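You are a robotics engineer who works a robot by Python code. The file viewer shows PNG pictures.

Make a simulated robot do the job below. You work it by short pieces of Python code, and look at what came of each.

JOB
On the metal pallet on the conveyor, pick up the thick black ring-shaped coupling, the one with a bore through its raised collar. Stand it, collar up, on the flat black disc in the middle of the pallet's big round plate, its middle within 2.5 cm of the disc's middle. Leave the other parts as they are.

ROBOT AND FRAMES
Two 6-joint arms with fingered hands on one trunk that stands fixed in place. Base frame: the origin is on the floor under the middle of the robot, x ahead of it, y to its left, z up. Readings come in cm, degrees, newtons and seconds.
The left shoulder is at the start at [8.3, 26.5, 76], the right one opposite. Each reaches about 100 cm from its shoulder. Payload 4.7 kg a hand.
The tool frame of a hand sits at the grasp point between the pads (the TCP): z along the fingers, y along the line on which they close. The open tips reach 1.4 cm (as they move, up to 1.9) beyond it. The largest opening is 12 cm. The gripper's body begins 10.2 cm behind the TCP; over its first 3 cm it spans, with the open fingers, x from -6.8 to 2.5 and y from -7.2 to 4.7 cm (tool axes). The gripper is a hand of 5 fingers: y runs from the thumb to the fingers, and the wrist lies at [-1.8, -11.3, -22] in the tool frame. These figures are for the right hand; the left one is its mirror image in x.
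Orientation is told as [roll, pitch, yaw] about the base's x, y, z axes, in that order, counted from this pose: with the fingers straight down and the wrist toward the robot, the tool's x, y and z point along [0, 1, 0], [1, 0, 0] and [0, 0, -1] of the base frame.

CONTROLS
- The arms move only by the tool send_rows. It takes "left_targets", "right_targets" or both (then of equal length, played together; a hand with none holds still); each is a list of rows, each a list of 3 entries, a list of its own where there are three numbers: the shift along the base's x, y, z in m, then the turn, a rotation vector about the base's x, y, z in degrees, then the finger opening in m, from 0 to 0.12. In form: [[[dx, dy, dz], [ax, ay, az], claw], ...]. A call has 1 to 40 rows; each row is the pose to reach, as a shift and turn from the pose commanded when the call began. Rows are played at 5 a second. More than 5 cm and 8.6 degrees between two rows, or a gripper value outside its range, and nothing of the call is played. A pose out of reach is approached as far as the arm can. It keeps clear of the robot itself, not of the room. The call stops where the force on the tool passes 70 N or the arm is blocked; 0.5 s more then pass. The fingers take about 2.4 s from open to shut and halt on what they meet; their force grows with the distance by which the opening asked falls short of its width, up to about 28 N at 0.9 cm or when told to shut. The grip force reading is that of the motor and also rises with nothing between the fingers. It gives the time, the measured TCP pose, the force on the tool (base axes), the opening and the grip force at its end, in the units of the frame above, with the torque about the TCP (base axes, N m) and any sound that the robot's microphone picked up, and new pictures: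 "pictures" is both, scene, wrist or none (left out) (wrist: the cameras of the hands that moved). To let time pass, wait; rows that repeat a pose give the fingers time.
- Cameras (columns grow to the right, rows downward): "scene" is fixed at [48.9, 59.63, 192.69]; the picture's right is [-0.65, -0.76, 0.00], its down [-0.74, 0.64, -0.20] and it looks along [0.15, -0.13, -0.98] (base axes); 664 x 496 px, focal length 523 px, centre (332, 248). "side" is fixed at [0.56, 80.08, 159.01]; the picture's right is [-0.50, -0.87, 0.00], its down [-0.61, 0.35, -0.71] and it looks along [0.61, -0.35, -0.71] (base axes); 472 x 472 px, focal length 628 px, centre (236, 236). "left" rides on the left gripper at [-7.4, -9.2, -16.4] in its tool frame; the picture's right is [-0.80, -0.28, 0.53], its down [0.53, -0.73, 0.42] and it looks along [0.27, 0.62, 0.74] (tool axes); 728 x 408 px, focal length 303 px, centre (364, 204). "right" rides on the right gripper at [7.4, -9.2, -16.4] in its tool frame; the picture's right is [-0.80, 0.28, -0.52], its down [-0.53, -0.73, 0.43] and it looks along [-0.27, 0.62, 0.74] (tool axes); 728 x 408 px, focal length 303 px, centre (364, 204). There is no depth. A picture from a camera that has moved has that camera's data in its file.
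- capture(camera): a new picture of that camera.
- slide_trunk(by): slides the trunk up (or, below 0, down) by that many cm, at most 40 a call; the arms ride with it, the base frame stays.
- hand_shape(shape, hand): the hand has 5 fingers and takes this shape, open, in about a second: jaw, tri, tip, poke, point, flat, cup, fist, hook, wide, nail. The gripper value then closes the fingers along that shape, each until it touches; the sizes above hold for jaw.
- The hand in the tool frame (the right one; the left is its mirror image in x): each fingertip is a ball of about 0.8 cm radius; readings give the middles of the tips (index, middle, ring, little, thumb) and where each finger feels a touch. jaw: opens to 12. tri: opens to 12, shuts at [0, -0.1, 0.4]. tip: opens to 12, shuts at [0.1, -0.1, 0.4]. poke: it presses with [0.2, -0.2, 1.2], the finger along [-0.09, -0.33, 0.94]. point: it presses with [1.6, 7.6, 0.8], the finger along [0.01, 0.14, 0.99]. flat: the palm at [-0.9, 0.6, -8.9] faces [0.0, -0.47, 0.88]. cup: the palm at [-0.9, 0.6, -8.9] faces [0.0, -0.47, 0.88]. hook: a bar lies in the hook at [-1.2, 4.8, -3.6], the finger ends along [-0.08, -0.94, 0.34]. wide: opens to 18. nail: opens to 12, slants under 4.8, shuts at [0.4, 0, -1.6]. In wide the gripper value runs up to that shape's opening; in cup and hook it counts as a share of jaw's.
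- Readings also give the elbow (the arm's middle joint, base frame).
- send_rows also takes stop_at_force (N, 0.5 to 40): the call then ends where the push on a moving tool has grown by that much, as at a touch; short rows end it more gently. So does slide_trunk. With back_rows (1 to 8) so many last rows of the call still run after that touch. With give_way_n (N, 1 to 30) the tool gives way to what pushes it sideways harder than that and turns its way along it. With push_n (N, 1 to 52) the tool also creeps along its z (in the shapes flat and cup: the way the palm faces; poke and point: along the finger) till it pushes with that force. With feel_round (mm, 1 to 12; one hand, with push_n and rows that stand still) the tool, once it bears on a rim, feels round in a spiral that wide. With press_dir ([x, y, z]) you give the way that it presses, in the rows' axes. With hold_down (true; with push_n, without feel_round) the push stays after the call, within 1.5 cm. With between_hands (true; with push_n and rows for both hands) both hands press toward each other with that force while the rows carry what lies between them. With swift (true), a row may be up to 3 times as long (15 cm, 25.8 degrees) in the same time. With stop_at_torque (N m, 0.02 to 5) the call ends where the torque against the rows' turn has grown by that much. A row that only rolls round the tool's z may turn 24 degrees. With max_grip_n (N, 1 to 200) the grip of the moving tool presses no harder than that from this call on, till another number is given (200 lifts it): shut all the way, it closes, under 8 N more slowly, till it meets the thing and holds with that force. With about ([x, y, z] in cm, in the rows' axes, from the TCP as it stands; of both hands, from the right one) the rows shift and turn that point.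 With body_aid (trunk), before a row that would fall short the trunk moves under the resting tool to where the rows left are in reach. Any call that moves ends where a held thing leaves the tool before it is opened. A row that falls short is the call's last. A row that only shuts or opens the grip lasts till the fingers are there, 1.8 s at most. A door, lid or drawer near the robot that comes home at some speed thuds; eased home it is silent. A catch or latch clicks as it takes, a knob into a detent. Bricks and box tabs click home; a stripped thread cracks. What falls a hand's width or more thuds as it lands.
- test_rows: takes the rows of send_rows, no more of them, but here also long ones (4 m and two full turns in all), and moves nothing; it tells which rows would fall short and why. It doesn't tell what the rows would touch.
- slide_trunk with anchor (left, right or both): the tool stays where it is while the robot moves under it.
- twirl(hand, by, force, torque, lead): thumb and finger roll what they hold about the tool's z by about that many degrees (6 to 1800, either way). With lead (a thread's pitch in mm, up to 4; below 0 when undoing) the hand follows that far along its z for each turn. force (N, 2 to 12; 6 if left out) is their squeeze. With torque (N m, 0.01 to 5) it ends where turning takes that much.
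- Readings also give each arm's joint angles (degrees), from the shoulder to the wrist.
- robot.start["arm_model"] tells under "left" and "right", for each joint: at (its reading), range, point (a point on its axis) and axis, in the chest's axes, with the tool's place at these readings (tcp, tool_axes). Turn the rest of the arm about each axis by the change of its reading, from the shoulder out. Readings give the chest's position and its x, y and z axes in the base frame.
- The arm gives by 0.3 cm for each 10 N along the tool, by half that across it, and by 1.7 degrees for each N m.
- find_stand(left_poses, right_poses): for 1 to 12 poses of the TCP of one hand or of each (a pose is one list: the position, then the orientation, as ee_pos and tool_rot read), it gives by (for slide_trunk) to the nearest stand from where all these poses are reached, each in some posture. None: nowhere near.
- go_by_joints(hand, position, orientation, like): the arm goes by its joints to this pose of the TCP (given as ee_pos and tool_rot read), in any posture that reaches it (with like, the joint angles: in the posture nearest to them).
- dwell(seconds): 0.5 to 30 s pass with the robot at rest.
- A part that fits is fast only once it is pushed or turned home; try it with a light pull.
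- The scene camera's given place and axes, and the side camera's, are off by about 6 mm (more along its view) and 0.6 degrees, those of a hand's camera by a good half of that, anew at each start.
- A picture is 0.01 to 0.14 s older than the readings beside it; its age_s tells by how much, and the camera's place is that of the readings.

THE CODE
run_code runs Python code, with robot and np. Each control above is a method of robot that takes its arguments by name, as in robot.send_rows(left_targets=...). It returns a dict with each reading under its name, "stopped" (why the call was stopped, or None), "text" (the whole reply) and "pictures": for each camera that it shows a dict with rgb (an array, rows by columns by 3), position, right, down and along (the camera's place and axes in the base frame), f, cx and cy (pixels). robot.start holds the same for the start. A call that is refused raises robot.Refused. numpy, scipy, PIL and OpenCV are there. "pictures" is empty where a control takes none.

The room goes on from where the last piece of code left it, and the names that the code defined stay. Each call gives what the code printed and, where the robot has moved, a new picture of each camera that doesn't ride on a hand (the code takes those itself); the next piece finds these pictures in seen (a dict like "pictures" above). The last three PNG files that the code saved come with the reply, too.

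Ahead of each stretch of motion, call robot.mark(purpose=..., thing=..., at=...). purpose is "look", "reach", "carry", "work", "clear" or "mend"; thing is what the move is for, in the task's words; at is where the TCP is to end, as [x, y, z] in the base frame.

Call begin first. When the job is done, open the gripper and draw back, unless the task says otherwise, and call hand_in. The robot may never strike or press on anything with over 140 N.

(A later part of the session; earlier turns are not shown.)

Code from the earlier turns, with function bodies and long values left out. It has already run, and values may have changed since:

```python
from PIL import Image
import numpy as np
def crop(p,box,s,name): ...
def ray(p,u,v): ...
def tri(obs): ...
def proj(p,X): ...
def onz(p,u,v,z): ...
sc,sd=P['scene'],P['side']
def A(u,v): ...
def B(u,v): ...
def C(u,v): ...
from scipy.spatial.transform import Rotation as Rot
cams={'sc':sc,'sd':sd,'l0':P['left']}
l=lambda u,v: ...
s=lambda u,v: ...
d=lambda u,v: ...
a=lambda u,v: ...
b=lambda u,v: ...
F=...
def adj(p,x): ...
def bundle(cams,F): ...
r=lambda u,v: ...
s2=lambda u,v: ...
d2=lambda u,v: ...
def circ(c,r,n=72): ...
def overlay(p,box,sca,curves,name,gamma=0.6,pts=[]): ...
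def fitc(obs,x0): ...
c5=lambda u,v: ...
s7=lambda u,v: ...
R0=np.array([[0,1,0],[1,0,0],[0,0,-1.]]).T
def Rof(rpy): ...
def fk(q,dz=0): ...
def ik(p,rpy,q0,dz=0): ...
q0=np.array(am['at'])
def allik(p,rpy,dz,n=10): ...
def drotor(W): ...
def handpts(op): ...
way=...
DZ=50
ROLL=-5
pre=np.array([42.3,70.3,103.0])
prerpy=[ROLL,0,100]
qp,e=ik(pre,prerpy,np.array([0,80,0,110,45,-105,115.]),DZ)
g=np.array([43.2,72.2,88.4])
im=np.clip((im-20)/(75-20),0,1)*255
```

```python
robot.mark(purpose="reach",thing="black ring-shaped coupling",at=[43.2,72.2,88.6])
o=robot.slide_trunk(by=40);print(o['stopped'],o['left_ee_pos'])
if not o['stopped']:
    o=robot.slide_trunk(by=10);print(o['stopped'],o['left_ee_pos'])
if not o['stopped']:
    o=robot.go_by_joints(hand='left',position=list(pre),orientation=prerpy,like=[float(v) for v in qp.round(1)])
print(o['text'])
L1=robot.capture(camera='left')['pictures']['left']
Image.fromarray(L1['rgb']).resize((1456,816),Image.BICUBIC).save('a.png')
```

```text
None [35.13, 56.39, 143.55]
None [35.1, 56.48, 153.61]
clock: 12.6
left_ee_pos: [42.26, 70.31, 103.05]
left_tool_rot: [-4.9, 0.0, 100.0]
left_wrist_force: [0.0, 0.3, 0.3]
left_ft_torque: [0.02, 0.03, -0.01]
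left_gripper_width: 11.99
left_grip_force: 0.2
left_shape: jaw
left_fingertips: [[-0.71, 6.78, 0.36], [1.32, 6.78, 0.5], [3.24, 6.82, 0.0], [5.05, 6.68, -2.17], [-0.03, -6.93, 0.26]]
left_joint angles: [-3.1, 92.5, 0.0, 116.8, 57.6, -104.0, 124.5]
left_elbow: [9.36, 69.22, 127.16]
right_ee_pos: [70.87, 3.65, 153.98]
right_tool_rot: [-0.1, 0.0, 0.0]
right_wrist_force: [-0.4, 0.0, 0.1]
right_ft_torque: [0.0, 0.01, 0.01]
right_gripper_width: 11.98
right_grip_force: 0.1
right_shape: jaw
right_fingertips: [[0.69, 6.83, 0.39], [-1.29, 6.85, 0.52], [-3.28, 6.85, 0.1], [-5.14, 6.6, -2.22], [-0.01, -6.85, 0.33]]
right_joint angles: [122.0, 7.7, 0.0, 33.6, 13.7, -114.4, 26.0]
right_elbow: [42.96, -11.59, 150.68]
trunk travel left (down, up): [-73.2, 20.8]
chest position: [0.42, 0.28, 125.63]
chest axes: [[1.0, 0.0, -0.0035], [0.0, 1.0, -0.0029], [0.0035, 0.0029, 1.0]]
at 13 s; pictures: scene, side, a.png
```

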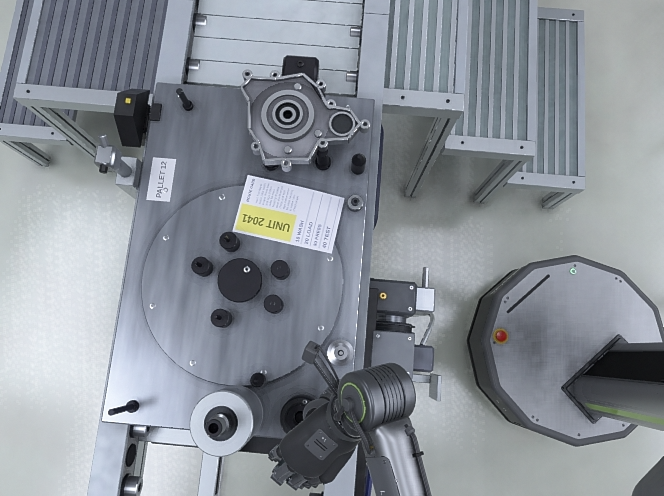

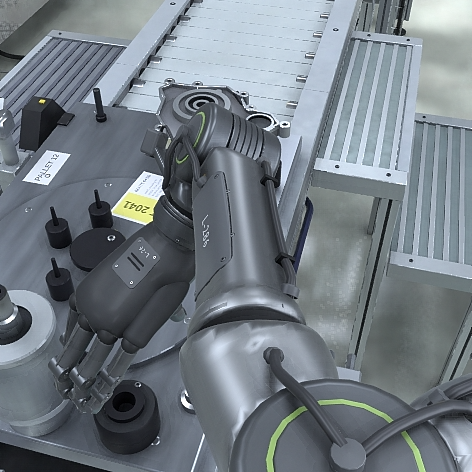

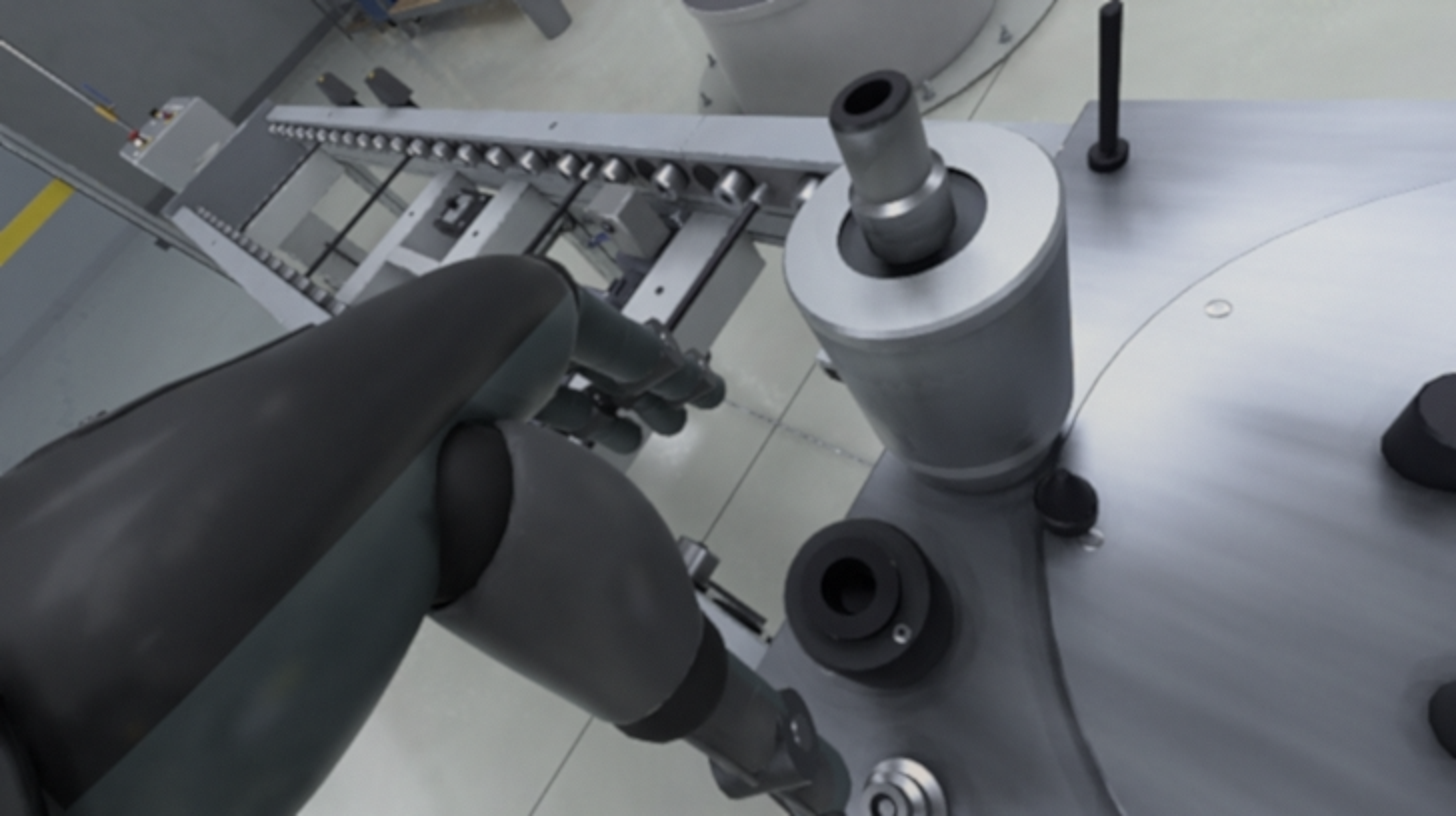

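```python
cams['l1']=L1
m=lambda u,v:('l1',u/2,v/2)
F['bore'].append(m(848,586));F['cscrew'].append(m(901,633));F['ps5'].append(m(1091,539));F['smallbush'].append(m(884,809))
F['ps6']=[m(1218,309),a(114,214)]
F['rottip']=[m(868,97),a(215,543)]
cs,X=bundle(cams,F)
cc=X['bore'][:2];zt=X['bore'][2]
cv=[circ([*cc,zt-0.75],3.75),circ([*cc,85.5],3.75),circ([*cc,zt],2.35),circ([*cc,zt],1.3)]
overlay(cs['l1'],(375,240,495,360),8,cv,'a.png',gamma=0.5)
overlay(cs['l1'],(375,240,495,360),8,[],'b.png',gamma=0.4)
```

```text
sc [-0.14 -0.38  0.01  0.21  0.29  0.64]
sd [ 0.9   0.45 -0.35 -0.47 -0.44  0.02]
l0 [ 0.03 -0.06  0.11  0.03 -0.29  0.38]
r0 [-0.21 -0.23  0.03 -0.05  0.19 -0.13]
l1 [ 0.05  0.41 -0.05  0.11  0.07  0.04]
discscrew [71.47 62.19 90.2 ] [0.2, 0.1, 0.2]
ps1 [53.35 58.22 86.99] [0.5, 0.3, 0.3]
ps2 [62.91 47.79 87.12] [0.2, 0.6, 0.3]
ps3 [87.48 56.85 87.14] [0.4, 0.4, 0.1]
ps4 [88.07 71.   87.01] [0.1, 0.0]
ps5 [53.94 72.31 86.93] [0.4, 0.5, 0.1]
pap1 [80.23 59.39 87.2 ] [0.4, 0.7, 1.4]
pap2 [63.58 46.89 87.14] [0.1, 0.1, 0.1]
pap3 [71.09 37.11 86.11] [0.3, 0.2, 0.2]
pap4 [87.81 49.63 87.19] [0.2, 0.1, 0.2]
lab1 [100.95  59.13  86.03] [0.1, 0.1, 0.1]
lab2 [97.83 69.44 85.85] [0.5, 0.2, 0.3]
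bigpin [47.12 58.37 93.32] [0.2, 0.3, 0.4]
smallbush [41.78 63.   90.4 ] [0.2, 0.1, 0.1, 0.1]
bolt [68.7  36.14 88.1 ] [0.2, 0.2, 0.1]
brass [50.51 42.09 70.27] [0.2, 0.2, 0.2]
pinA [78.05 61.38 94.62] [1.4, 0.6, 0.6]
pinB [77.84 68.73 94.39] [0.9, 0.8, 0.5]
pinC [67.25 72.09 94.46] [0.1, 0.1]
postD [67.27 57.2  90.89] [1.0, 0.6, 0.5]
postE [62.79 62.44 90.84] [0.0, 0.0]
bore [42.85 71.86 91.54] [0.2, 0.1, 0.0]
cscrew [44.58 69.36 91.  ] [0.2, 0.3, 0.2]
palscrew [39.45 69.82 85.65] [0.5, 0.3]
cone [53.44 73.98 91.96] [0.3, 0.2]
boss1 [78.28 25.81 94.93] [0.0, 0.2, 0.2]
boss2 [86.13 28.15 94.84] [0.2, 0.0, 0.4]
boss3 [90.71 26.97 94.82] [0.1, 0.1, 0.1]
corner [83.99 17.51 86.04] [0.2, 0.5, 0.5]
cone2 [74.28 30.63 93.04] [0.1, 0.5, 0.3]
stop [100.5   24.91  87.47] [0.0, 0.0]
boss4 [102.08  37.05  94.74] [0.1, 0.1]
boss5 [88.77 45.47 94.77] [0.0, 0.0]
railhole [83.42  7.52 74.93] [0.1, 0.3, 0.7]
ps6 [64.42 81.95 86.92] [0.1, 0.4]
rottip [ 51.28  81.   108.29] [0.0, 0.1]
at 13 s; pictures: a.png, b.png
```

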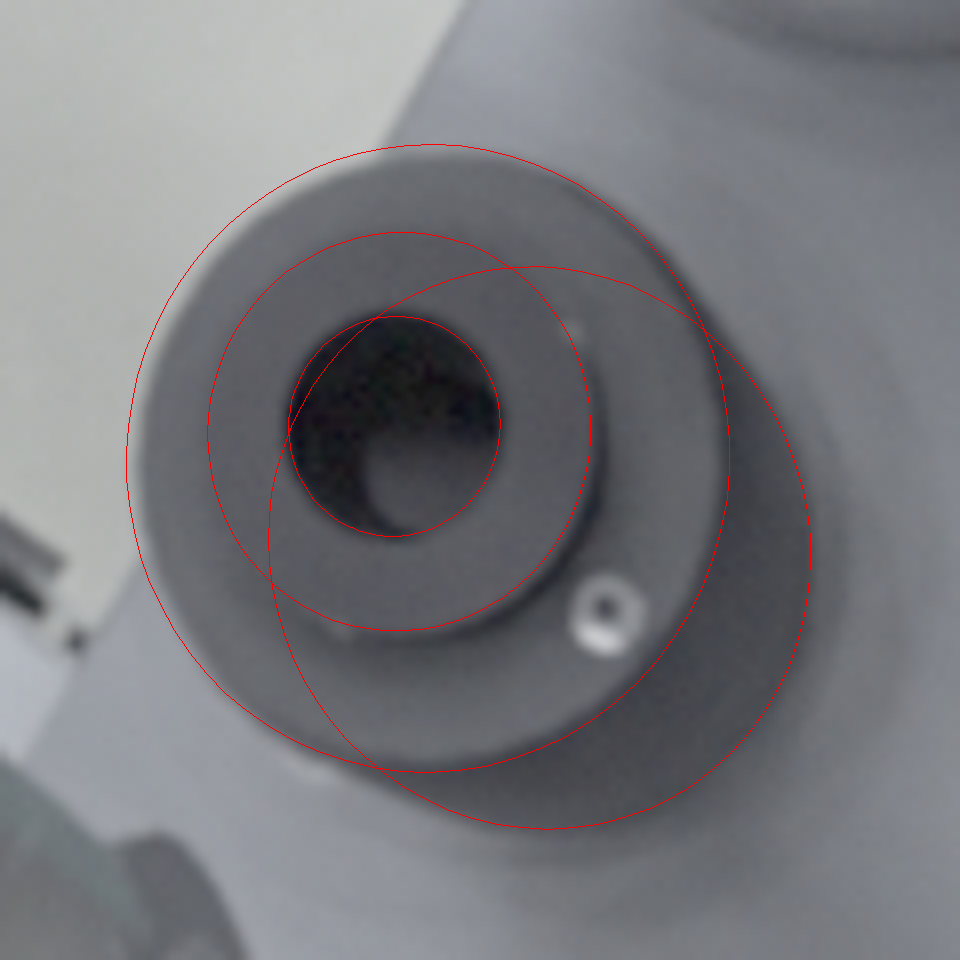

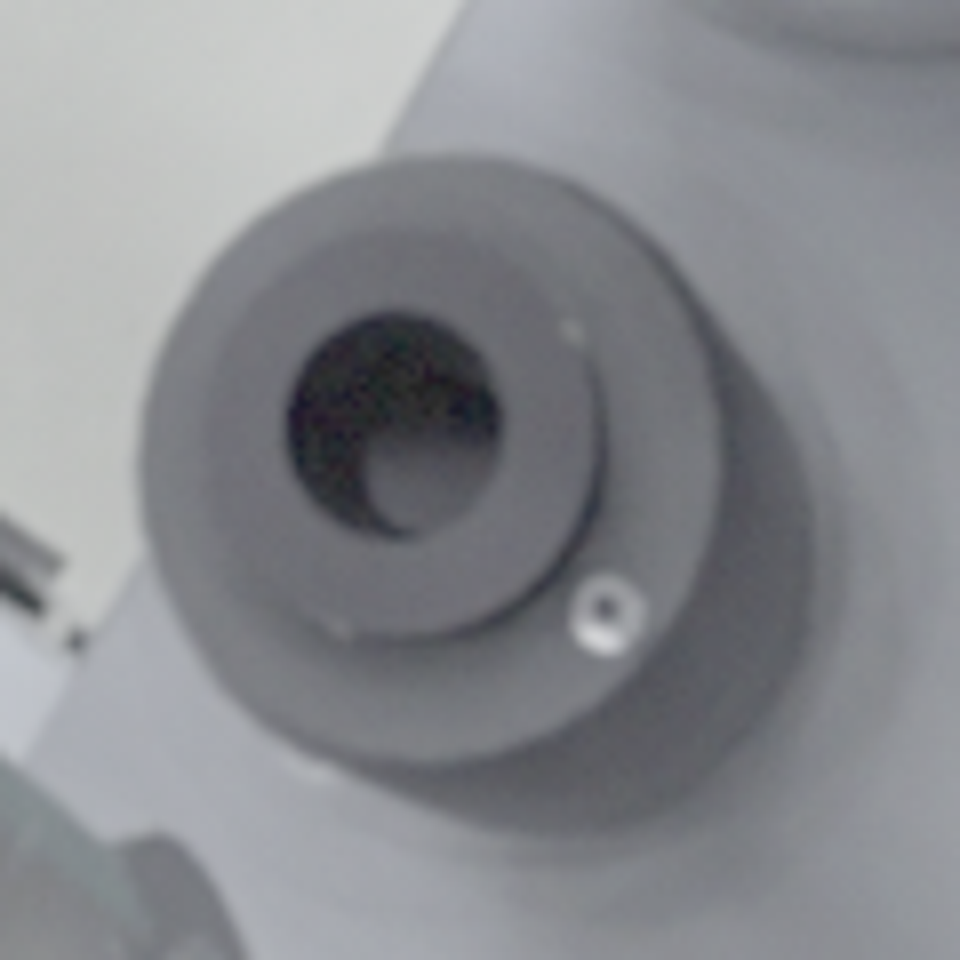

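```python
cur_p=pre.copy();cur_R=Rof(prerpy)
def mkrows(poses):
    rows=[]
    for p,rpy,g in poses:
        rv=np.degrees(Rot.from_matrix(Rof(rpy)@cur_R.T).as_rotvec())
        rows.append([[float(v) for v in (np.array(p)-cur_p)/100],[float(v) for v in rv],float(g)])
    return rows
def go(poses,**kw):
    global cur_p,cur_R
    o=robot.send_rows(left_targets=mkrows(poses),**kw)
    if o['stopped']:
        cur_p=np.array(o['left_ee_pos'],float);cur_R=Rof(o['left_tool_rot'])
    else:
        cur_p=np.array(poses[-1][0],float);cur_R=Rof(poses[-1][1])
    return o
def show(o):
    print('\n'.join(t for t in o['text'].split('\n') if not t.startswith(('right_','chest'))))
G=np.array([43.42,71.85,88.8])
zs=[102,100,97.6,95.2,93,91.2,89.9,89.1,88.8];fs=[.12,.4,.72,.93,1,1,1,1,1];gs=[.118,.114,.11,.107,.106,.106,.106,.106,.106]
poses=[([*(pre[:2]+(G[:2]-pre[:2])*f),z],prerpy,g) for z,f,g in zip(zs,fs,gs)]
print(robot.test_rows(left_targets=mkrows(poses))['text'])
robot.mark(purpose="reach",thing="black ring-shaped coupling",at=[float(v) for v in G])
o=go(poses,pictures='wrist');show(o)
L2=o['pictures']['left']
overlay(L2,(200,80,560,408),3,[circ([42.85,71.8,90.75],3.7),circ([42.85,71.8,91.5],1.3)],'a.png',gamma=0.6)
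```

```text
every row is in reach
left fingertips at the last pose, as now bent (base frame): [[43.0, 78.7, 88.5], [41.0, 78.3, 88.2], [39.0, 78.1, 88.5], [37.1, 77.5, 90.5], [44.6, 65.1, 88.5]]
clock: 15.1
left_ee_pos: [43.41, 71.83, 88.79]
left_tool_rot: [-4.9, 0.0, 100.0]
left_wrist_force: [-1.0, 0.7, -0.2]
left_ft_torque: [0.01, -0.02, 0.01]
left_gripper_width: 10.46
left_grip_force: 0.0
left_shape: jaw
left_fingertips: [[-0.65, 6.2, 0.45], [1.35, 6.19, 0.49], [3.34, 6.23, 0.03], [5.03, 6.13, -1.86], [0.01, -6.27, 0.37]]
left_joint angles: [-1.7, 67.4, 0.0, 108.5, 31.4, -106.3, 111.1]
left_elbow: [9.5, 66.3, 109.11]
left joints allow a turn about the tool's z of: [80.0, -10.0]
trunk travel left (down, up): [-73.2, 20.8]
at 15 s; pictures: scene, side, a.png
```

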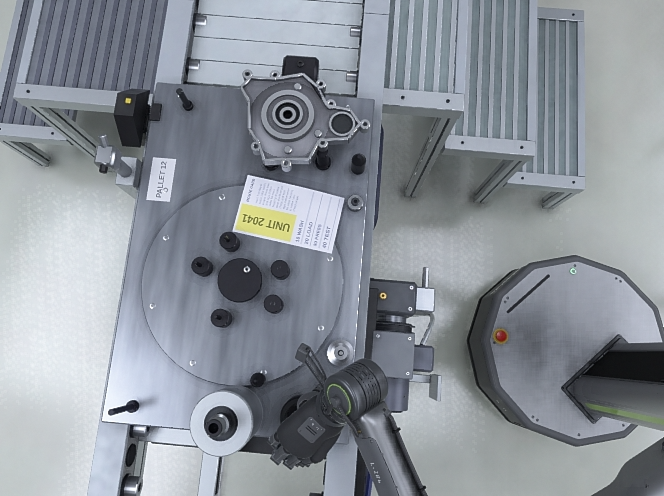

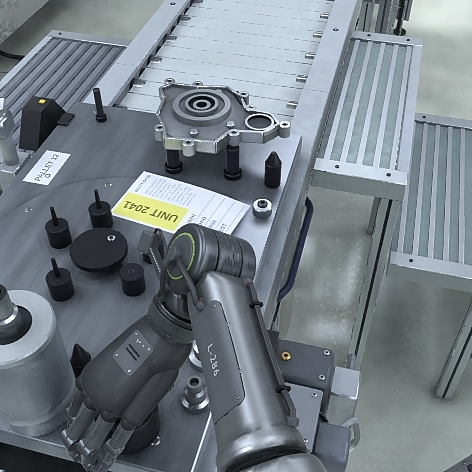

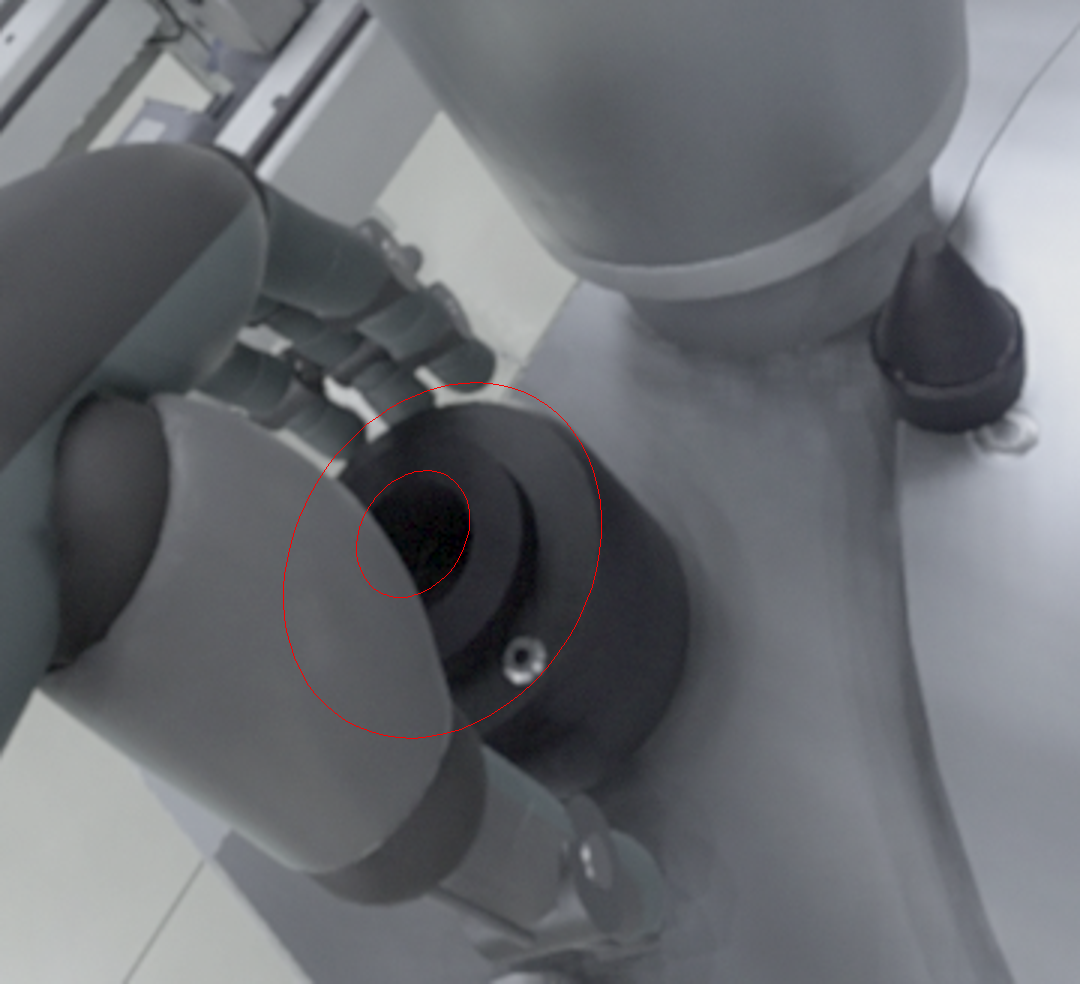

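```python
o=go([(G,prerpy,0.06)],pictures='wrist');show(o)
L3=o['pictures']['left']
overlay(L3,(200,80,560,408),3,[],'a.png',gamma=0.6)
```

```text
clock: 17.0
left_ee_pos: [43.49, 71.79, 88.7]
left_tool_rot: [-4.9, 0.0, 100.1]
left_wrist_force: [1.3, -1.2, 0.0]
left_mean force: [0.17, -0.95, 0.02]
left_ft_torque: [-0.02, 0.02, 0.02]
left_gripper_width: 6.47
left_grip_force: 19.1
left_shape: jaw
left_fingertips: [[-0.72, 4.08, 0.53], [1.34, 4.4, 0.56], [3.23, 3.74, -0.05], [4.98, 3.96, -1.48], [-0.09, -4.41, 0.46]]
left_touch: [[-0.7, 3.63, 0.39], [1.05, 3.8, 0.48], [2.73, 3.23, -0.05], -, [0.11, -3.91, 0.31]]
left_joint angles: [-1.7, 67.3, 0.0, 108.5, 31.4, -106.4, 111.2]
left_elbow: [9.18, 65.96, 108.62]
left joints allow a turn about the tool's z of: [80.0, -10.0]
trunk travel left (down, up): [-73.2, 20.8]
at 17 s; pictures: scene, side, a.png
```

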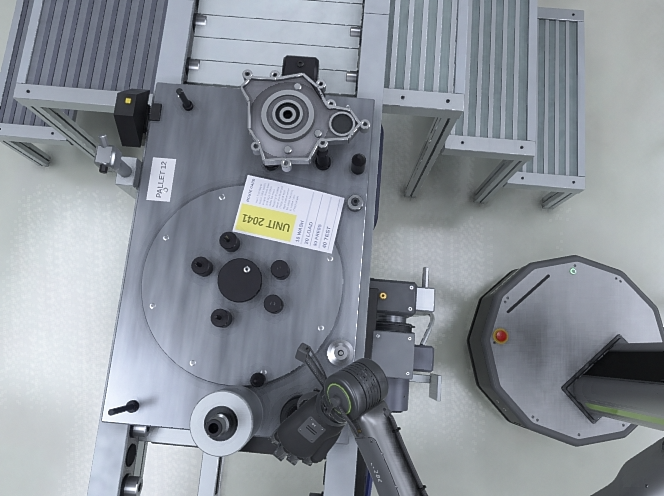

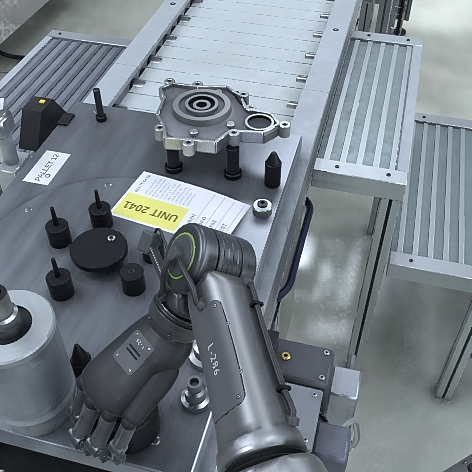

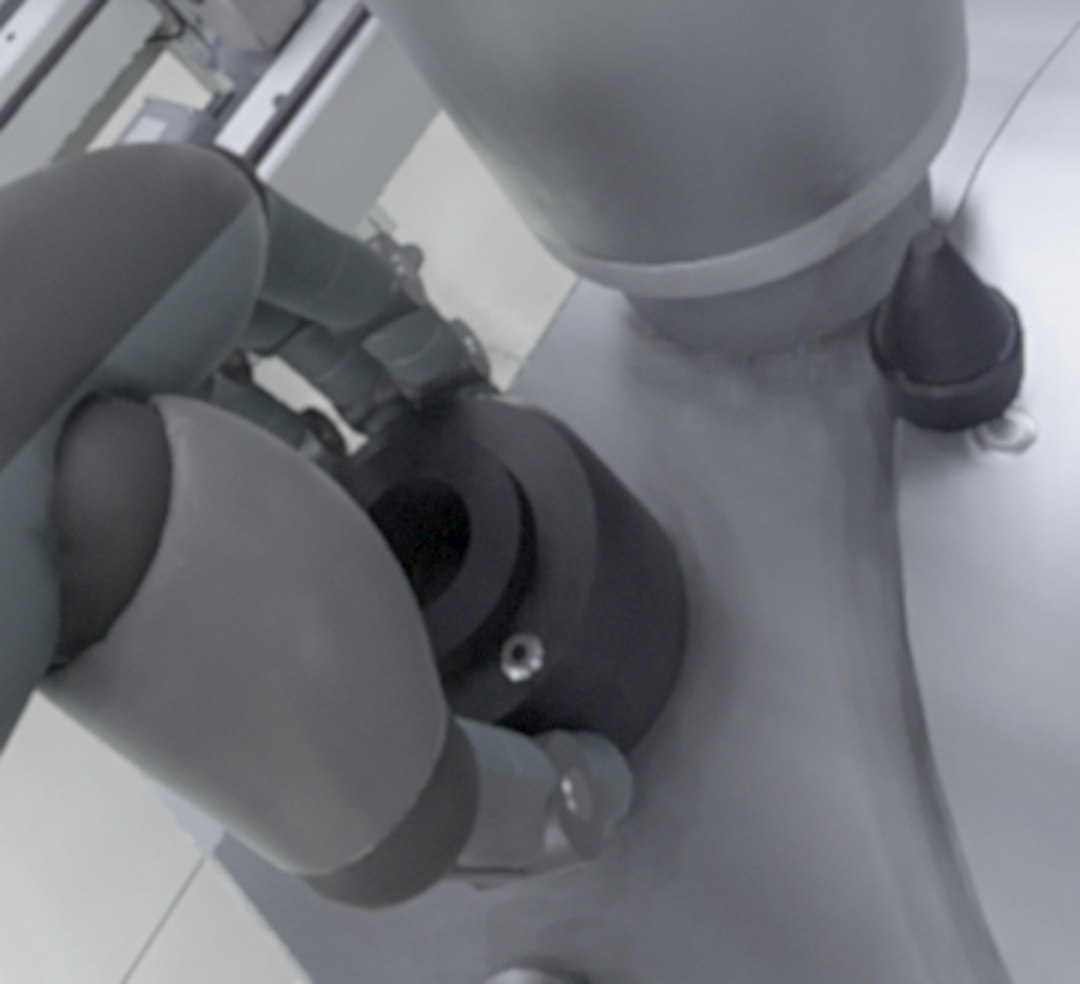

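```python
robot.mark(purpose="carry",thing="black ring-shaped coupling",at=[71.3,64.2,93.0])
GR=0.05
poses=[(G+[0,0,dz],prerpy,GR) for dz in(0,0.4,1.2,2.4,3.8,5.4,7,8.3,9)]
o=go(poses,pictures='wrist');show(o)
L4=o['pictures']['left']
overlay(L4,(200,80,560,408),3,[],'a.png',gamma=0.6)
```

```text
clock: 19.0
left_ee_pos: [43.5, 71.87, 94.89]
left_tool_rot: [-5.0, -0.2, 100.0]
left_wrist_force: [0.5, 0.0, 0.5]
left_ft_torque: [-0.02, -0.01, 0.02]
left_gripper_width: 4.93
left_grip_force: 0.1
left_shape: jaw
left_fingertips: [[-0.79, 3.35, 0.52], [1.32, 3.31, 0.6], [3.26, 3.44, 0.09], [4.96, 3.63, -1.58], [0.02, -3.49, 0.31]]
left_joint angles: [-1.1, 76.5, 0.0, 111.8, 41.2, -107.7, 115.7]
left_elbow: [9.57, 68.03, 115.62]
left joints allow a turn about the tool's z of: [40.0, -10.0]
trunk travel left (down, up): [-73.3, 20.7]
stopped in row 8 (left hand): the held thing left the tool; the commanded pose is now the measured one
at 19 s; pictures: scene, side, a.png
```

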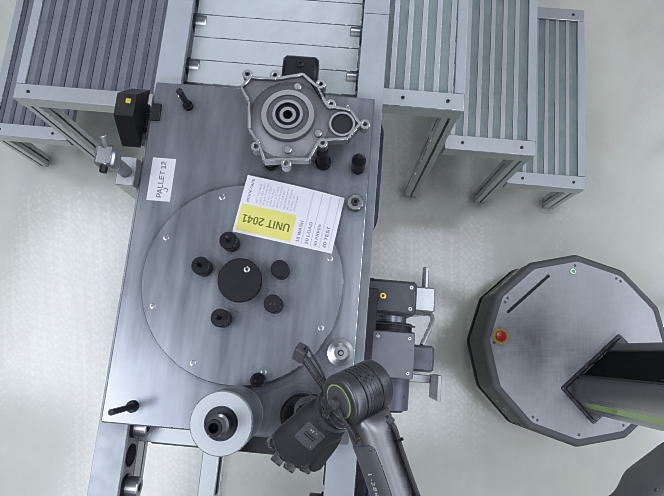

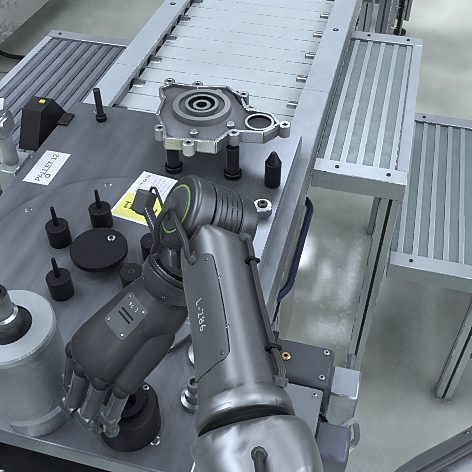

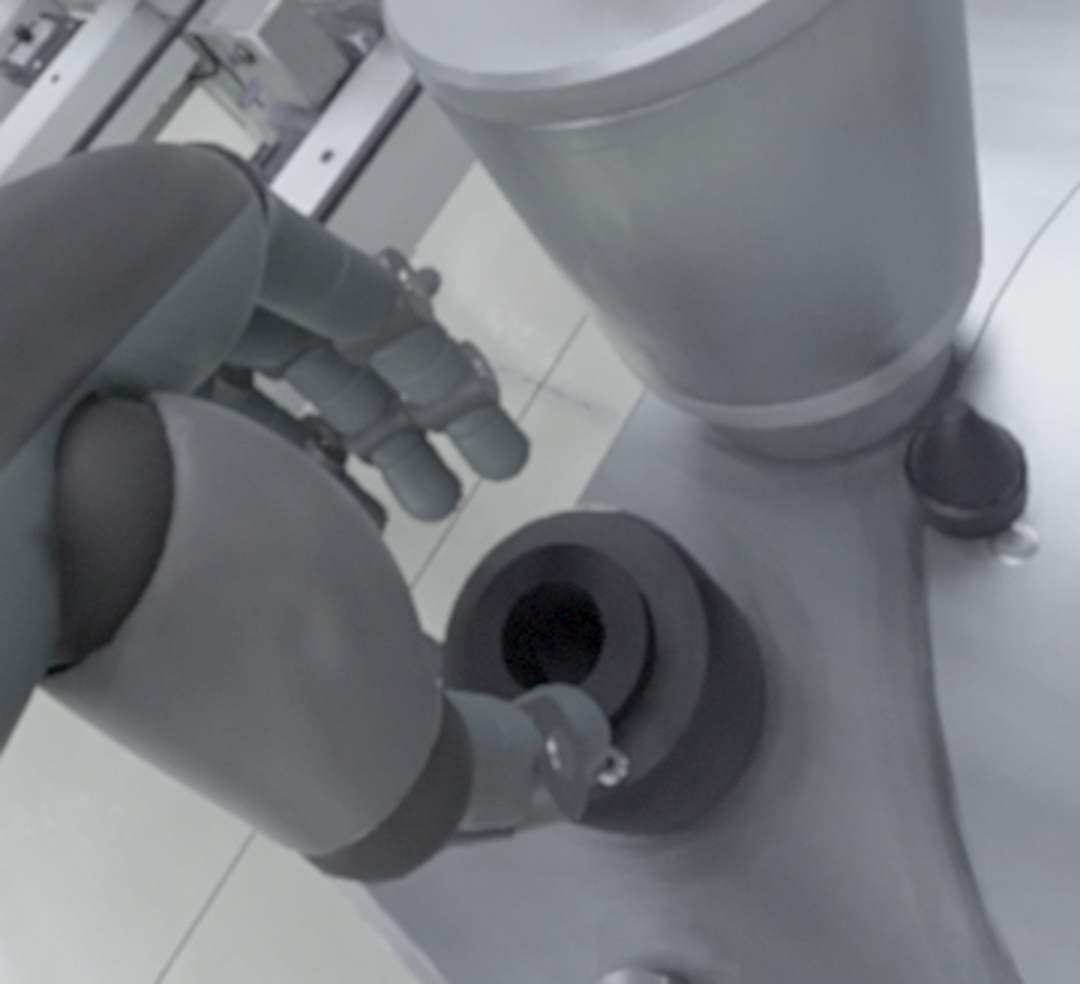

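```python
print(o['text'])
print({k:v for k,v in o.items() if k not in('text','pictures')}.keys())
for nm,Lp,uv in(('L2',L2,(200+523/3,80+660/3)),('L3',L3,(200+521/3,80+657/3)),('L4',L4,(200+610/3,80+766/3)),('L1',L1,(901/2,633/2))):
    print(nm,'screw',onz(Lp,*uv,90.9).round(2))
print('bore',onz(L4,200+553/3,80+637/3,91.4).round(2),onz(L1,424,293,91.4).round(2))
print(tri([(L1,901/2,633/2),(L2,200+523/3,80+660/3)]))
overlay(L4,(330,230,470,370),7,[],'a.png',gamma=0.45)
overlay(seen['side'],(70,360,200,472),8,[],'b.png',gamma=0.5)
```

```text
clock: 19.0
left_ee_pos: [43.5, 71.87, 94.89]
left_tool_rot: [-5.0, -0.2, 100.0]
left_wrist_force: [0.5, 0.0, 0.5]
left_ft_torque: [-0.02, -0.01, 0.02]
left_gripper_width: 4.93
left_grip_force: 0.1
left_shape: jaw
left_fingertips: [[-0.79, 3.35, 0.52], [1.32, 3.31, 0.6], [3.26, 3.44, 0.09], [4.96, 3.63, -1.58], [0.02, -3.49, 0.31]]
left_joint angles: [-1.1, 76.5, 0.0, 111.8, 41.2, -107.7, 115.7]
left_elbow: [9.57, 68.03, 115.62]
right_ee_pos: [71.0, 3.66, 153.92]
right_tool_rot: [-0.2, 0.1, 0.0]
right_wrist_force: [-0.5, -0.2, -0.2]
right_ft_torque: [-0.01, -0.01, 0.02]
right_gripper_width: 11.98
right_grip_force: 0.0
right_shape: jaw
right_fingertips: [[0.69, 6.83, 0.39], [-1.29, 6.85, 0.52], [-3.28, 6.85, 0.1], [-5.14, 6.6, -2.22], [-0.01, -6.85, 0.33]]
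right_joint angles: [122.1, 7.7, 0.0, 33.5, 13.7, -114.4, 26.0]
right_elbow: [42.78, -11.56, 150.78]
left joints allow a turn about the tool's z of: [40.0, -10.0]
trunk travel left (down, up): [-73.3, 20.7]
chest position: [0.46, 0.48, 125.54]
chest axes: [[1.0, 0.0001, -0.0039], [-0.0001, 1.0, -0.0034], [0.0039, 0.0034, 1.0]]
stopped in row 8 (left hand): the held thing left the tool; the commanded pose is now the measured one
dict_keys(['stopped', 'clock', 'left_ee_pos', 'left_tool_rot', 'left_wrist_force', 'left_ft_torque', 'left_gripper_width', 'left_grip_force', 'left_shape', 'left_fingertips', 'left_joint angles', 'left_elbow', 'right_ee_pos', 'right_tool_rot', 'right_wrist_force', 'right_ft_torque', 'right_gripper_width', 'right_grip_force', 'right_shape', 'right_fingertips', 'right_joint angles', 'right_elbow', "left joints allow a turn about the tool's z of", 'trunk travel left (down, up)', 'chest position', 'chest axes', 'stopped in row 8 (left hand)'])
L2 screw [44.55 68.94 90.9 ]
L3 screw [44.55 68.94 90.9 ]
L4 screw [43.75 68.18 90.9 ]
L1 screw [44.53 68.92 90.9 ]
bore [43.09 71.25 91.4 ] [42.78 71.46 91.4 ]
(array([44.52, 68.95, 90.84]), [0.01, 0.01])
at 19 s; pictures: a.png, b.png
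```

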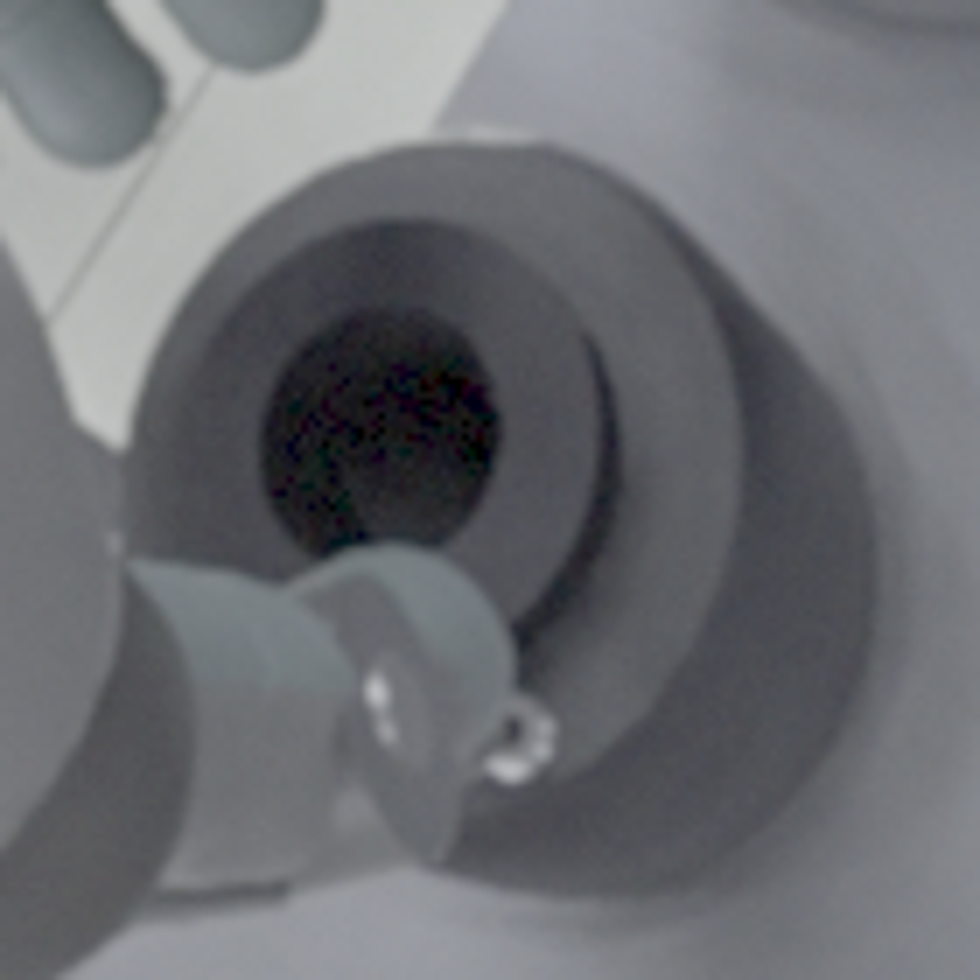

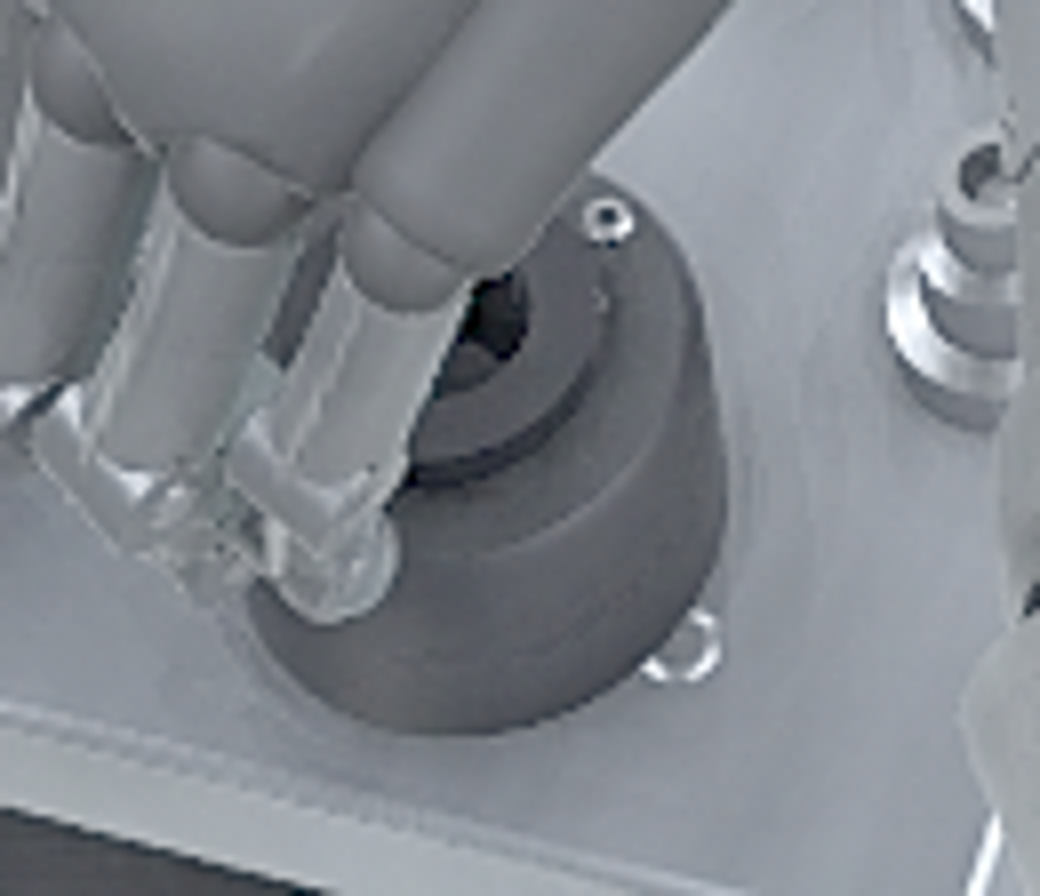

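```python
def enh(p,box,s,lo_,hi_):
    im=p['rgb'][box[1]:box[3],box[0]:box[2]].astype(float).mean(2)
    im=(np.clip((im-lo_)/(hi_-lo_),0,1)*255).astype(np.uint8)
    return Image.fromarray(im).resize((im.shape[1]*s,im.shape[0]*s),Image.BICUBIC)
def avg(cam,n=6):
    ps=[robot.capture(camera=cam)['pictures'][cam] for _ in range(n)]
    p=dict(ps[-1]);p['rgb']=np.mean([q['rgb'] for q in ps],0).round().astype(np.uint8);return p
sd2=avg('side');L4a=avg('left')
W=Image.new('L',(1360,720));W.paste(enh(sd,(85,375,170,465),8,15,110),(0,0));W.paste(enh(sd2,(85,375,170,465),8,15,110),(680,0));W.save('a.png')
enh(L4a,(330,230,470,370),7,5,70).save('b.png')
```

```text
at 19 s; pictures: a.png, b.png
```

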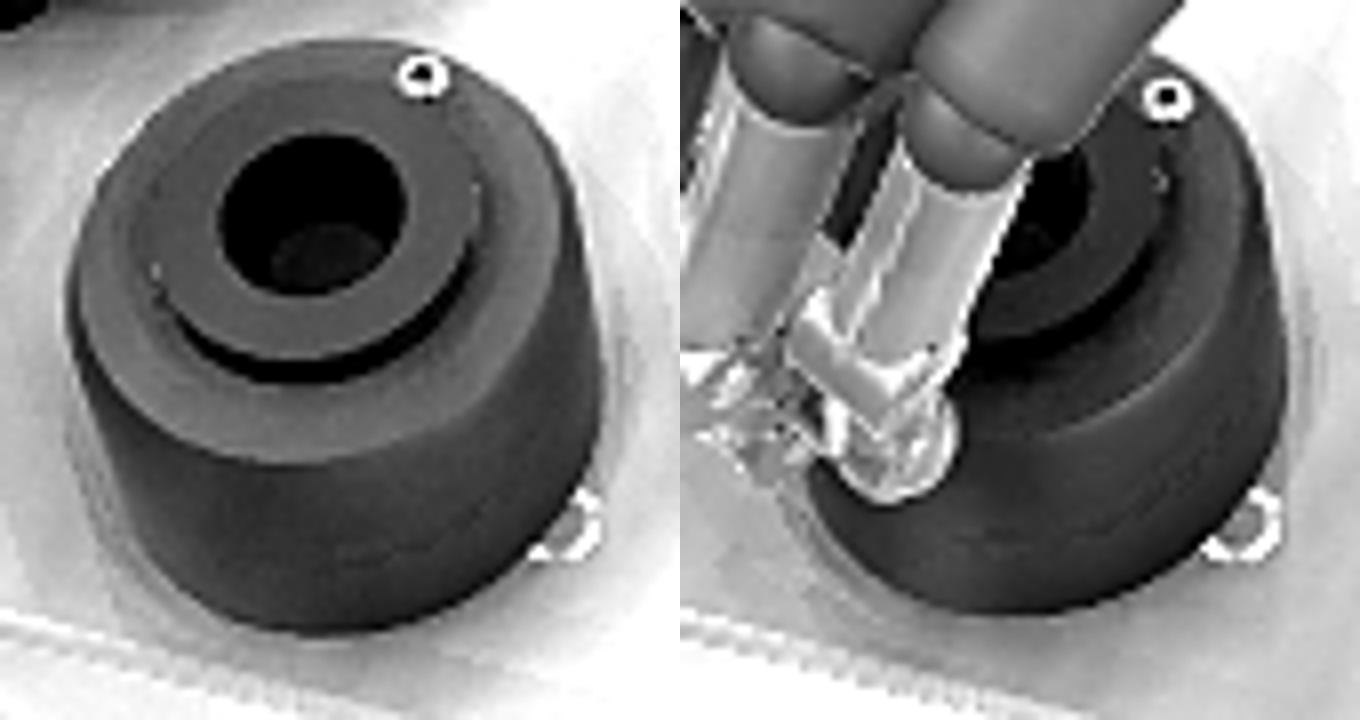

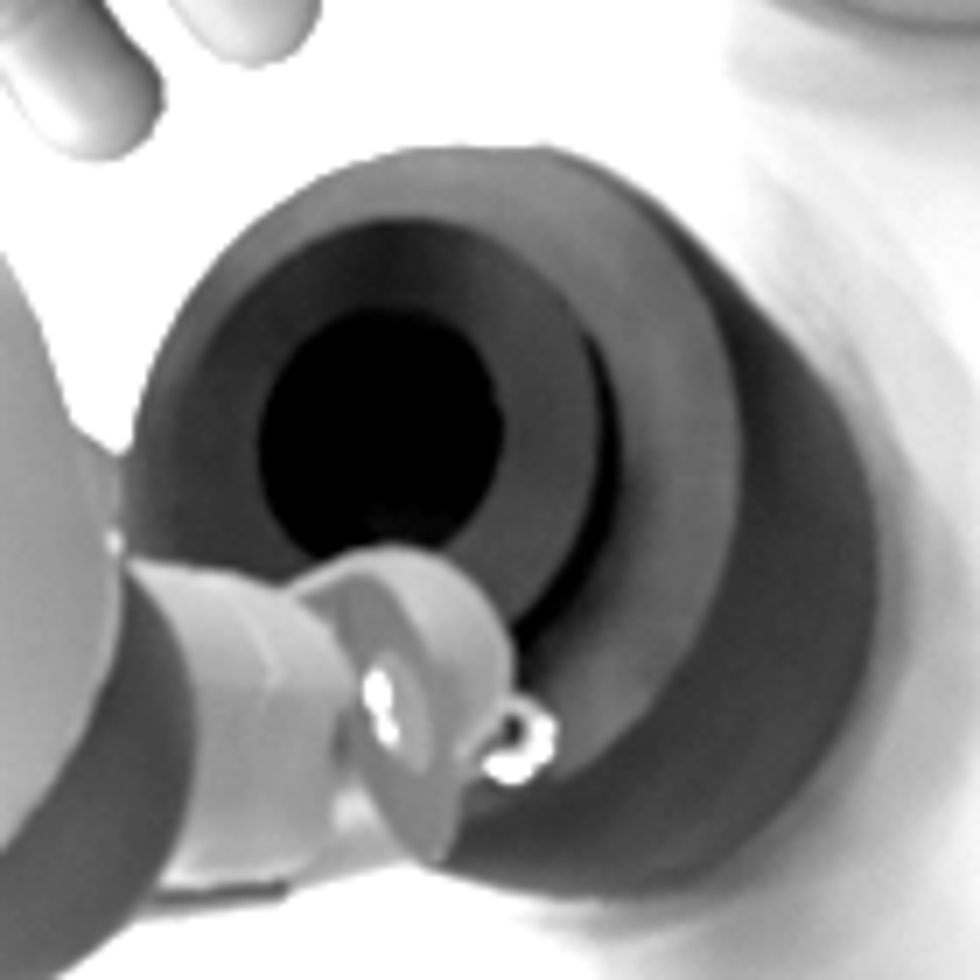

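```python
G=np.array([43.52,71.45,87.5])
robot.mark(purpose="mend",thing="black ring-shaped coupling",at=[float(v) for v in G])
p0=cur_p.copy();r0=o['left_tool_rot']
poses=[(p0,r0,0.099)]+[([*(p0[:2]+(G[:2]-p0[:2])*f),z],prerpy,0.099) for z,f in((94,.6),(92.4,1),(90.6,1),(89.1,1),(88.1,1),(87.6,1),(87.5,1))]
o=go(poses);show(o)
if not o['stopped'] and abs(o['left_wrist_force'][2])<4:
    o=go([(G,prerpy,0.0)]*2,pictures='wrist');show(o)
    L5=o['pictures']['left'];overlay(L5,(200,80,560,408),3,[],'a.png',gamma=0.6)
```

```text
clock: 21.9
left_ee_pos: [43.27, 71.47, 87.59]
left_tool_rot: [-5.0, -0.3, 100.0]
left_wrist_force: [-0.4, 0.3, -0.3]
left_ft_torque: [0.02, 0.01, 0.01]
left_gripper_width: 9.95
left_grip_force: 0.1
left_shape: jaw
left_fingertips: [[-0.77, 5.76, 0.54], [1.31, 5.8, 0.44], [3.37, 5.78, 0.02], [4.95, 5.56, -1.74], [0.01, -5.94, 0.4]]
left_joint angles: [-2.0, 65.3, 0.0, 108.5, 28.9, -106.3, 110.6]
left_elbow: [9.16, 65.47, 107.67]
left joints allow a turn about the tool's z of: [90.0, -10.0]
trunk travel left (down, up): [-73.3, 20.7]
clock: 23.9
left_ee_pos: [43.32, 71.47, 87.45]
left_tool_rot: [-5.0, -0.3, 100.0]
left_wrist_force: [-0.6, -2.5, 0.3]
left_mean force: [-0.03, -0.19, 0.7]
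left_ft_torque: [0.08, 0.06, 0.01]
left_gripper_width: 6.67
left_grip_force: 28.1
left_shape: jaw
left_fingertips: [[-0.76, 4.41, 0.53], [1.36, 4.42, 0.47], [3.34, 3.91, -0.01], [4.96, 4.14, -1.42], [0.03, -4.29, 0.42]]
left_touch: [[-0.68, 3.82, 0.43], [1.21, 4.03, 0.57], -, -, [0.05, -3.76, 0.48]]
left_joint angles: [-1.9, 65.2, 0.0, 108.5, 28.7, -106.5, 110.5]
left_elbow: [9.16, 65.47, 107.67]
left joints allow a turn about the tool's z of: [90.0, -10.0]
trunk travel left (down, up): [-73.3, 20.7]
at 24 s; pictures: scene, side, a.png
```

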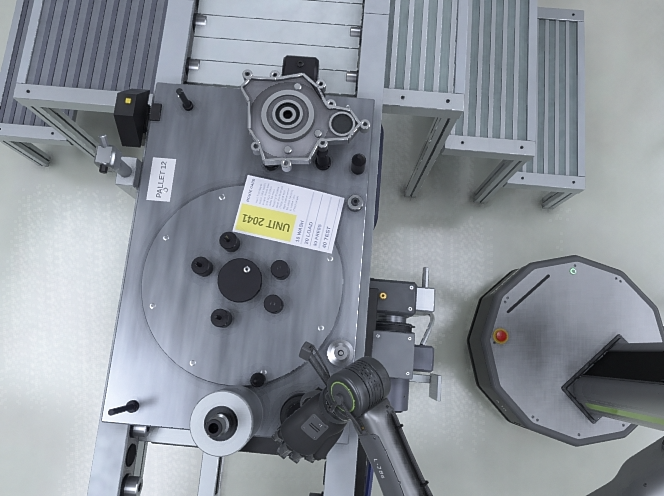

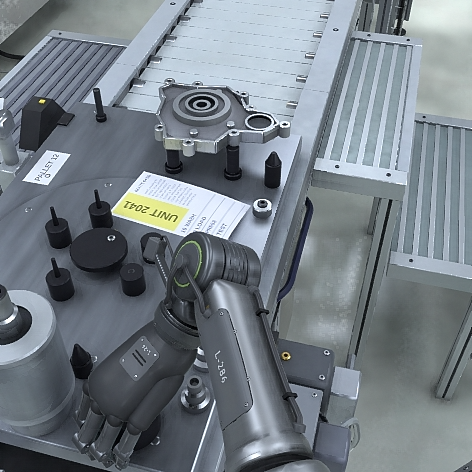

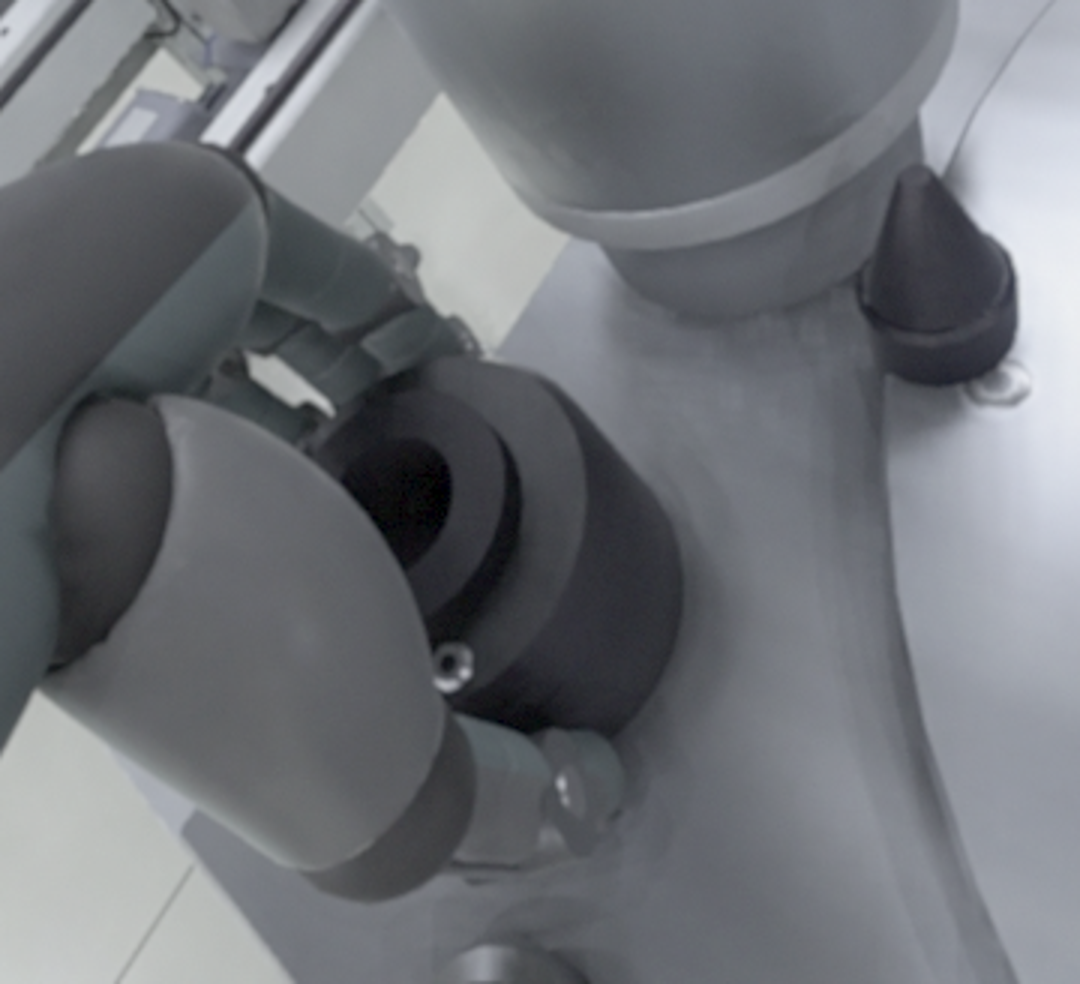

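```python
robot.mark(purpose="carry",thing="black ring-shaped coupling",at=[71.3,64.2,92.0])
GR=0.0
o=go([(G+[0,0,dz],prerpy,GR) for dz in(0.15,0.35,0.6,0.9,1.2,1.2,1.2)],pictures='wrist');show(o)
L6=o['pictures']['left'];overlay(L6,(200,80,560,408),3,[],'a.png',gamma=0.6)
```

```text
clock: 25.9
left_ee_pos: [43.42, 71.4, 88.69]
left_tool_rot: [-5.1, -0.2, 100.0]
left_wrist_force: [-1.4, 0.9, -16.1]
left_mean force: [-1.51, 0.41, -16.26]
left_ft_torque: [-0.01, -0.07, -0.01]
left_gripper_width: 6.4
left_grip_force: 27.5
left_shape: jaw
left_fingertips: [[-0.76, 4.41, 0.53], [1.27, 4.38, 0.48], [3.26, 3.68, 0.03], [5.08, 3.97, -1.35], [0.14, -4.23, 0.42]]
left_touch: [[-0.79, 3.92, 0.45], [1.09, 3.88, 0.47], -, -, [0.06, -3.56, 0.4]]
left_joint angles: [-1.9, 67.0, 0.0, 109.6, 30.8, -107.1, 111.8]
left_elbow: [9.3, 66.21, 108.65]
left joints allow a turn about the tool's z of: [90.0, -10.0]
trunk travel left (down, up): [-73.3, 20.7]
at 26 s; pictures: scene, side, a.png
```

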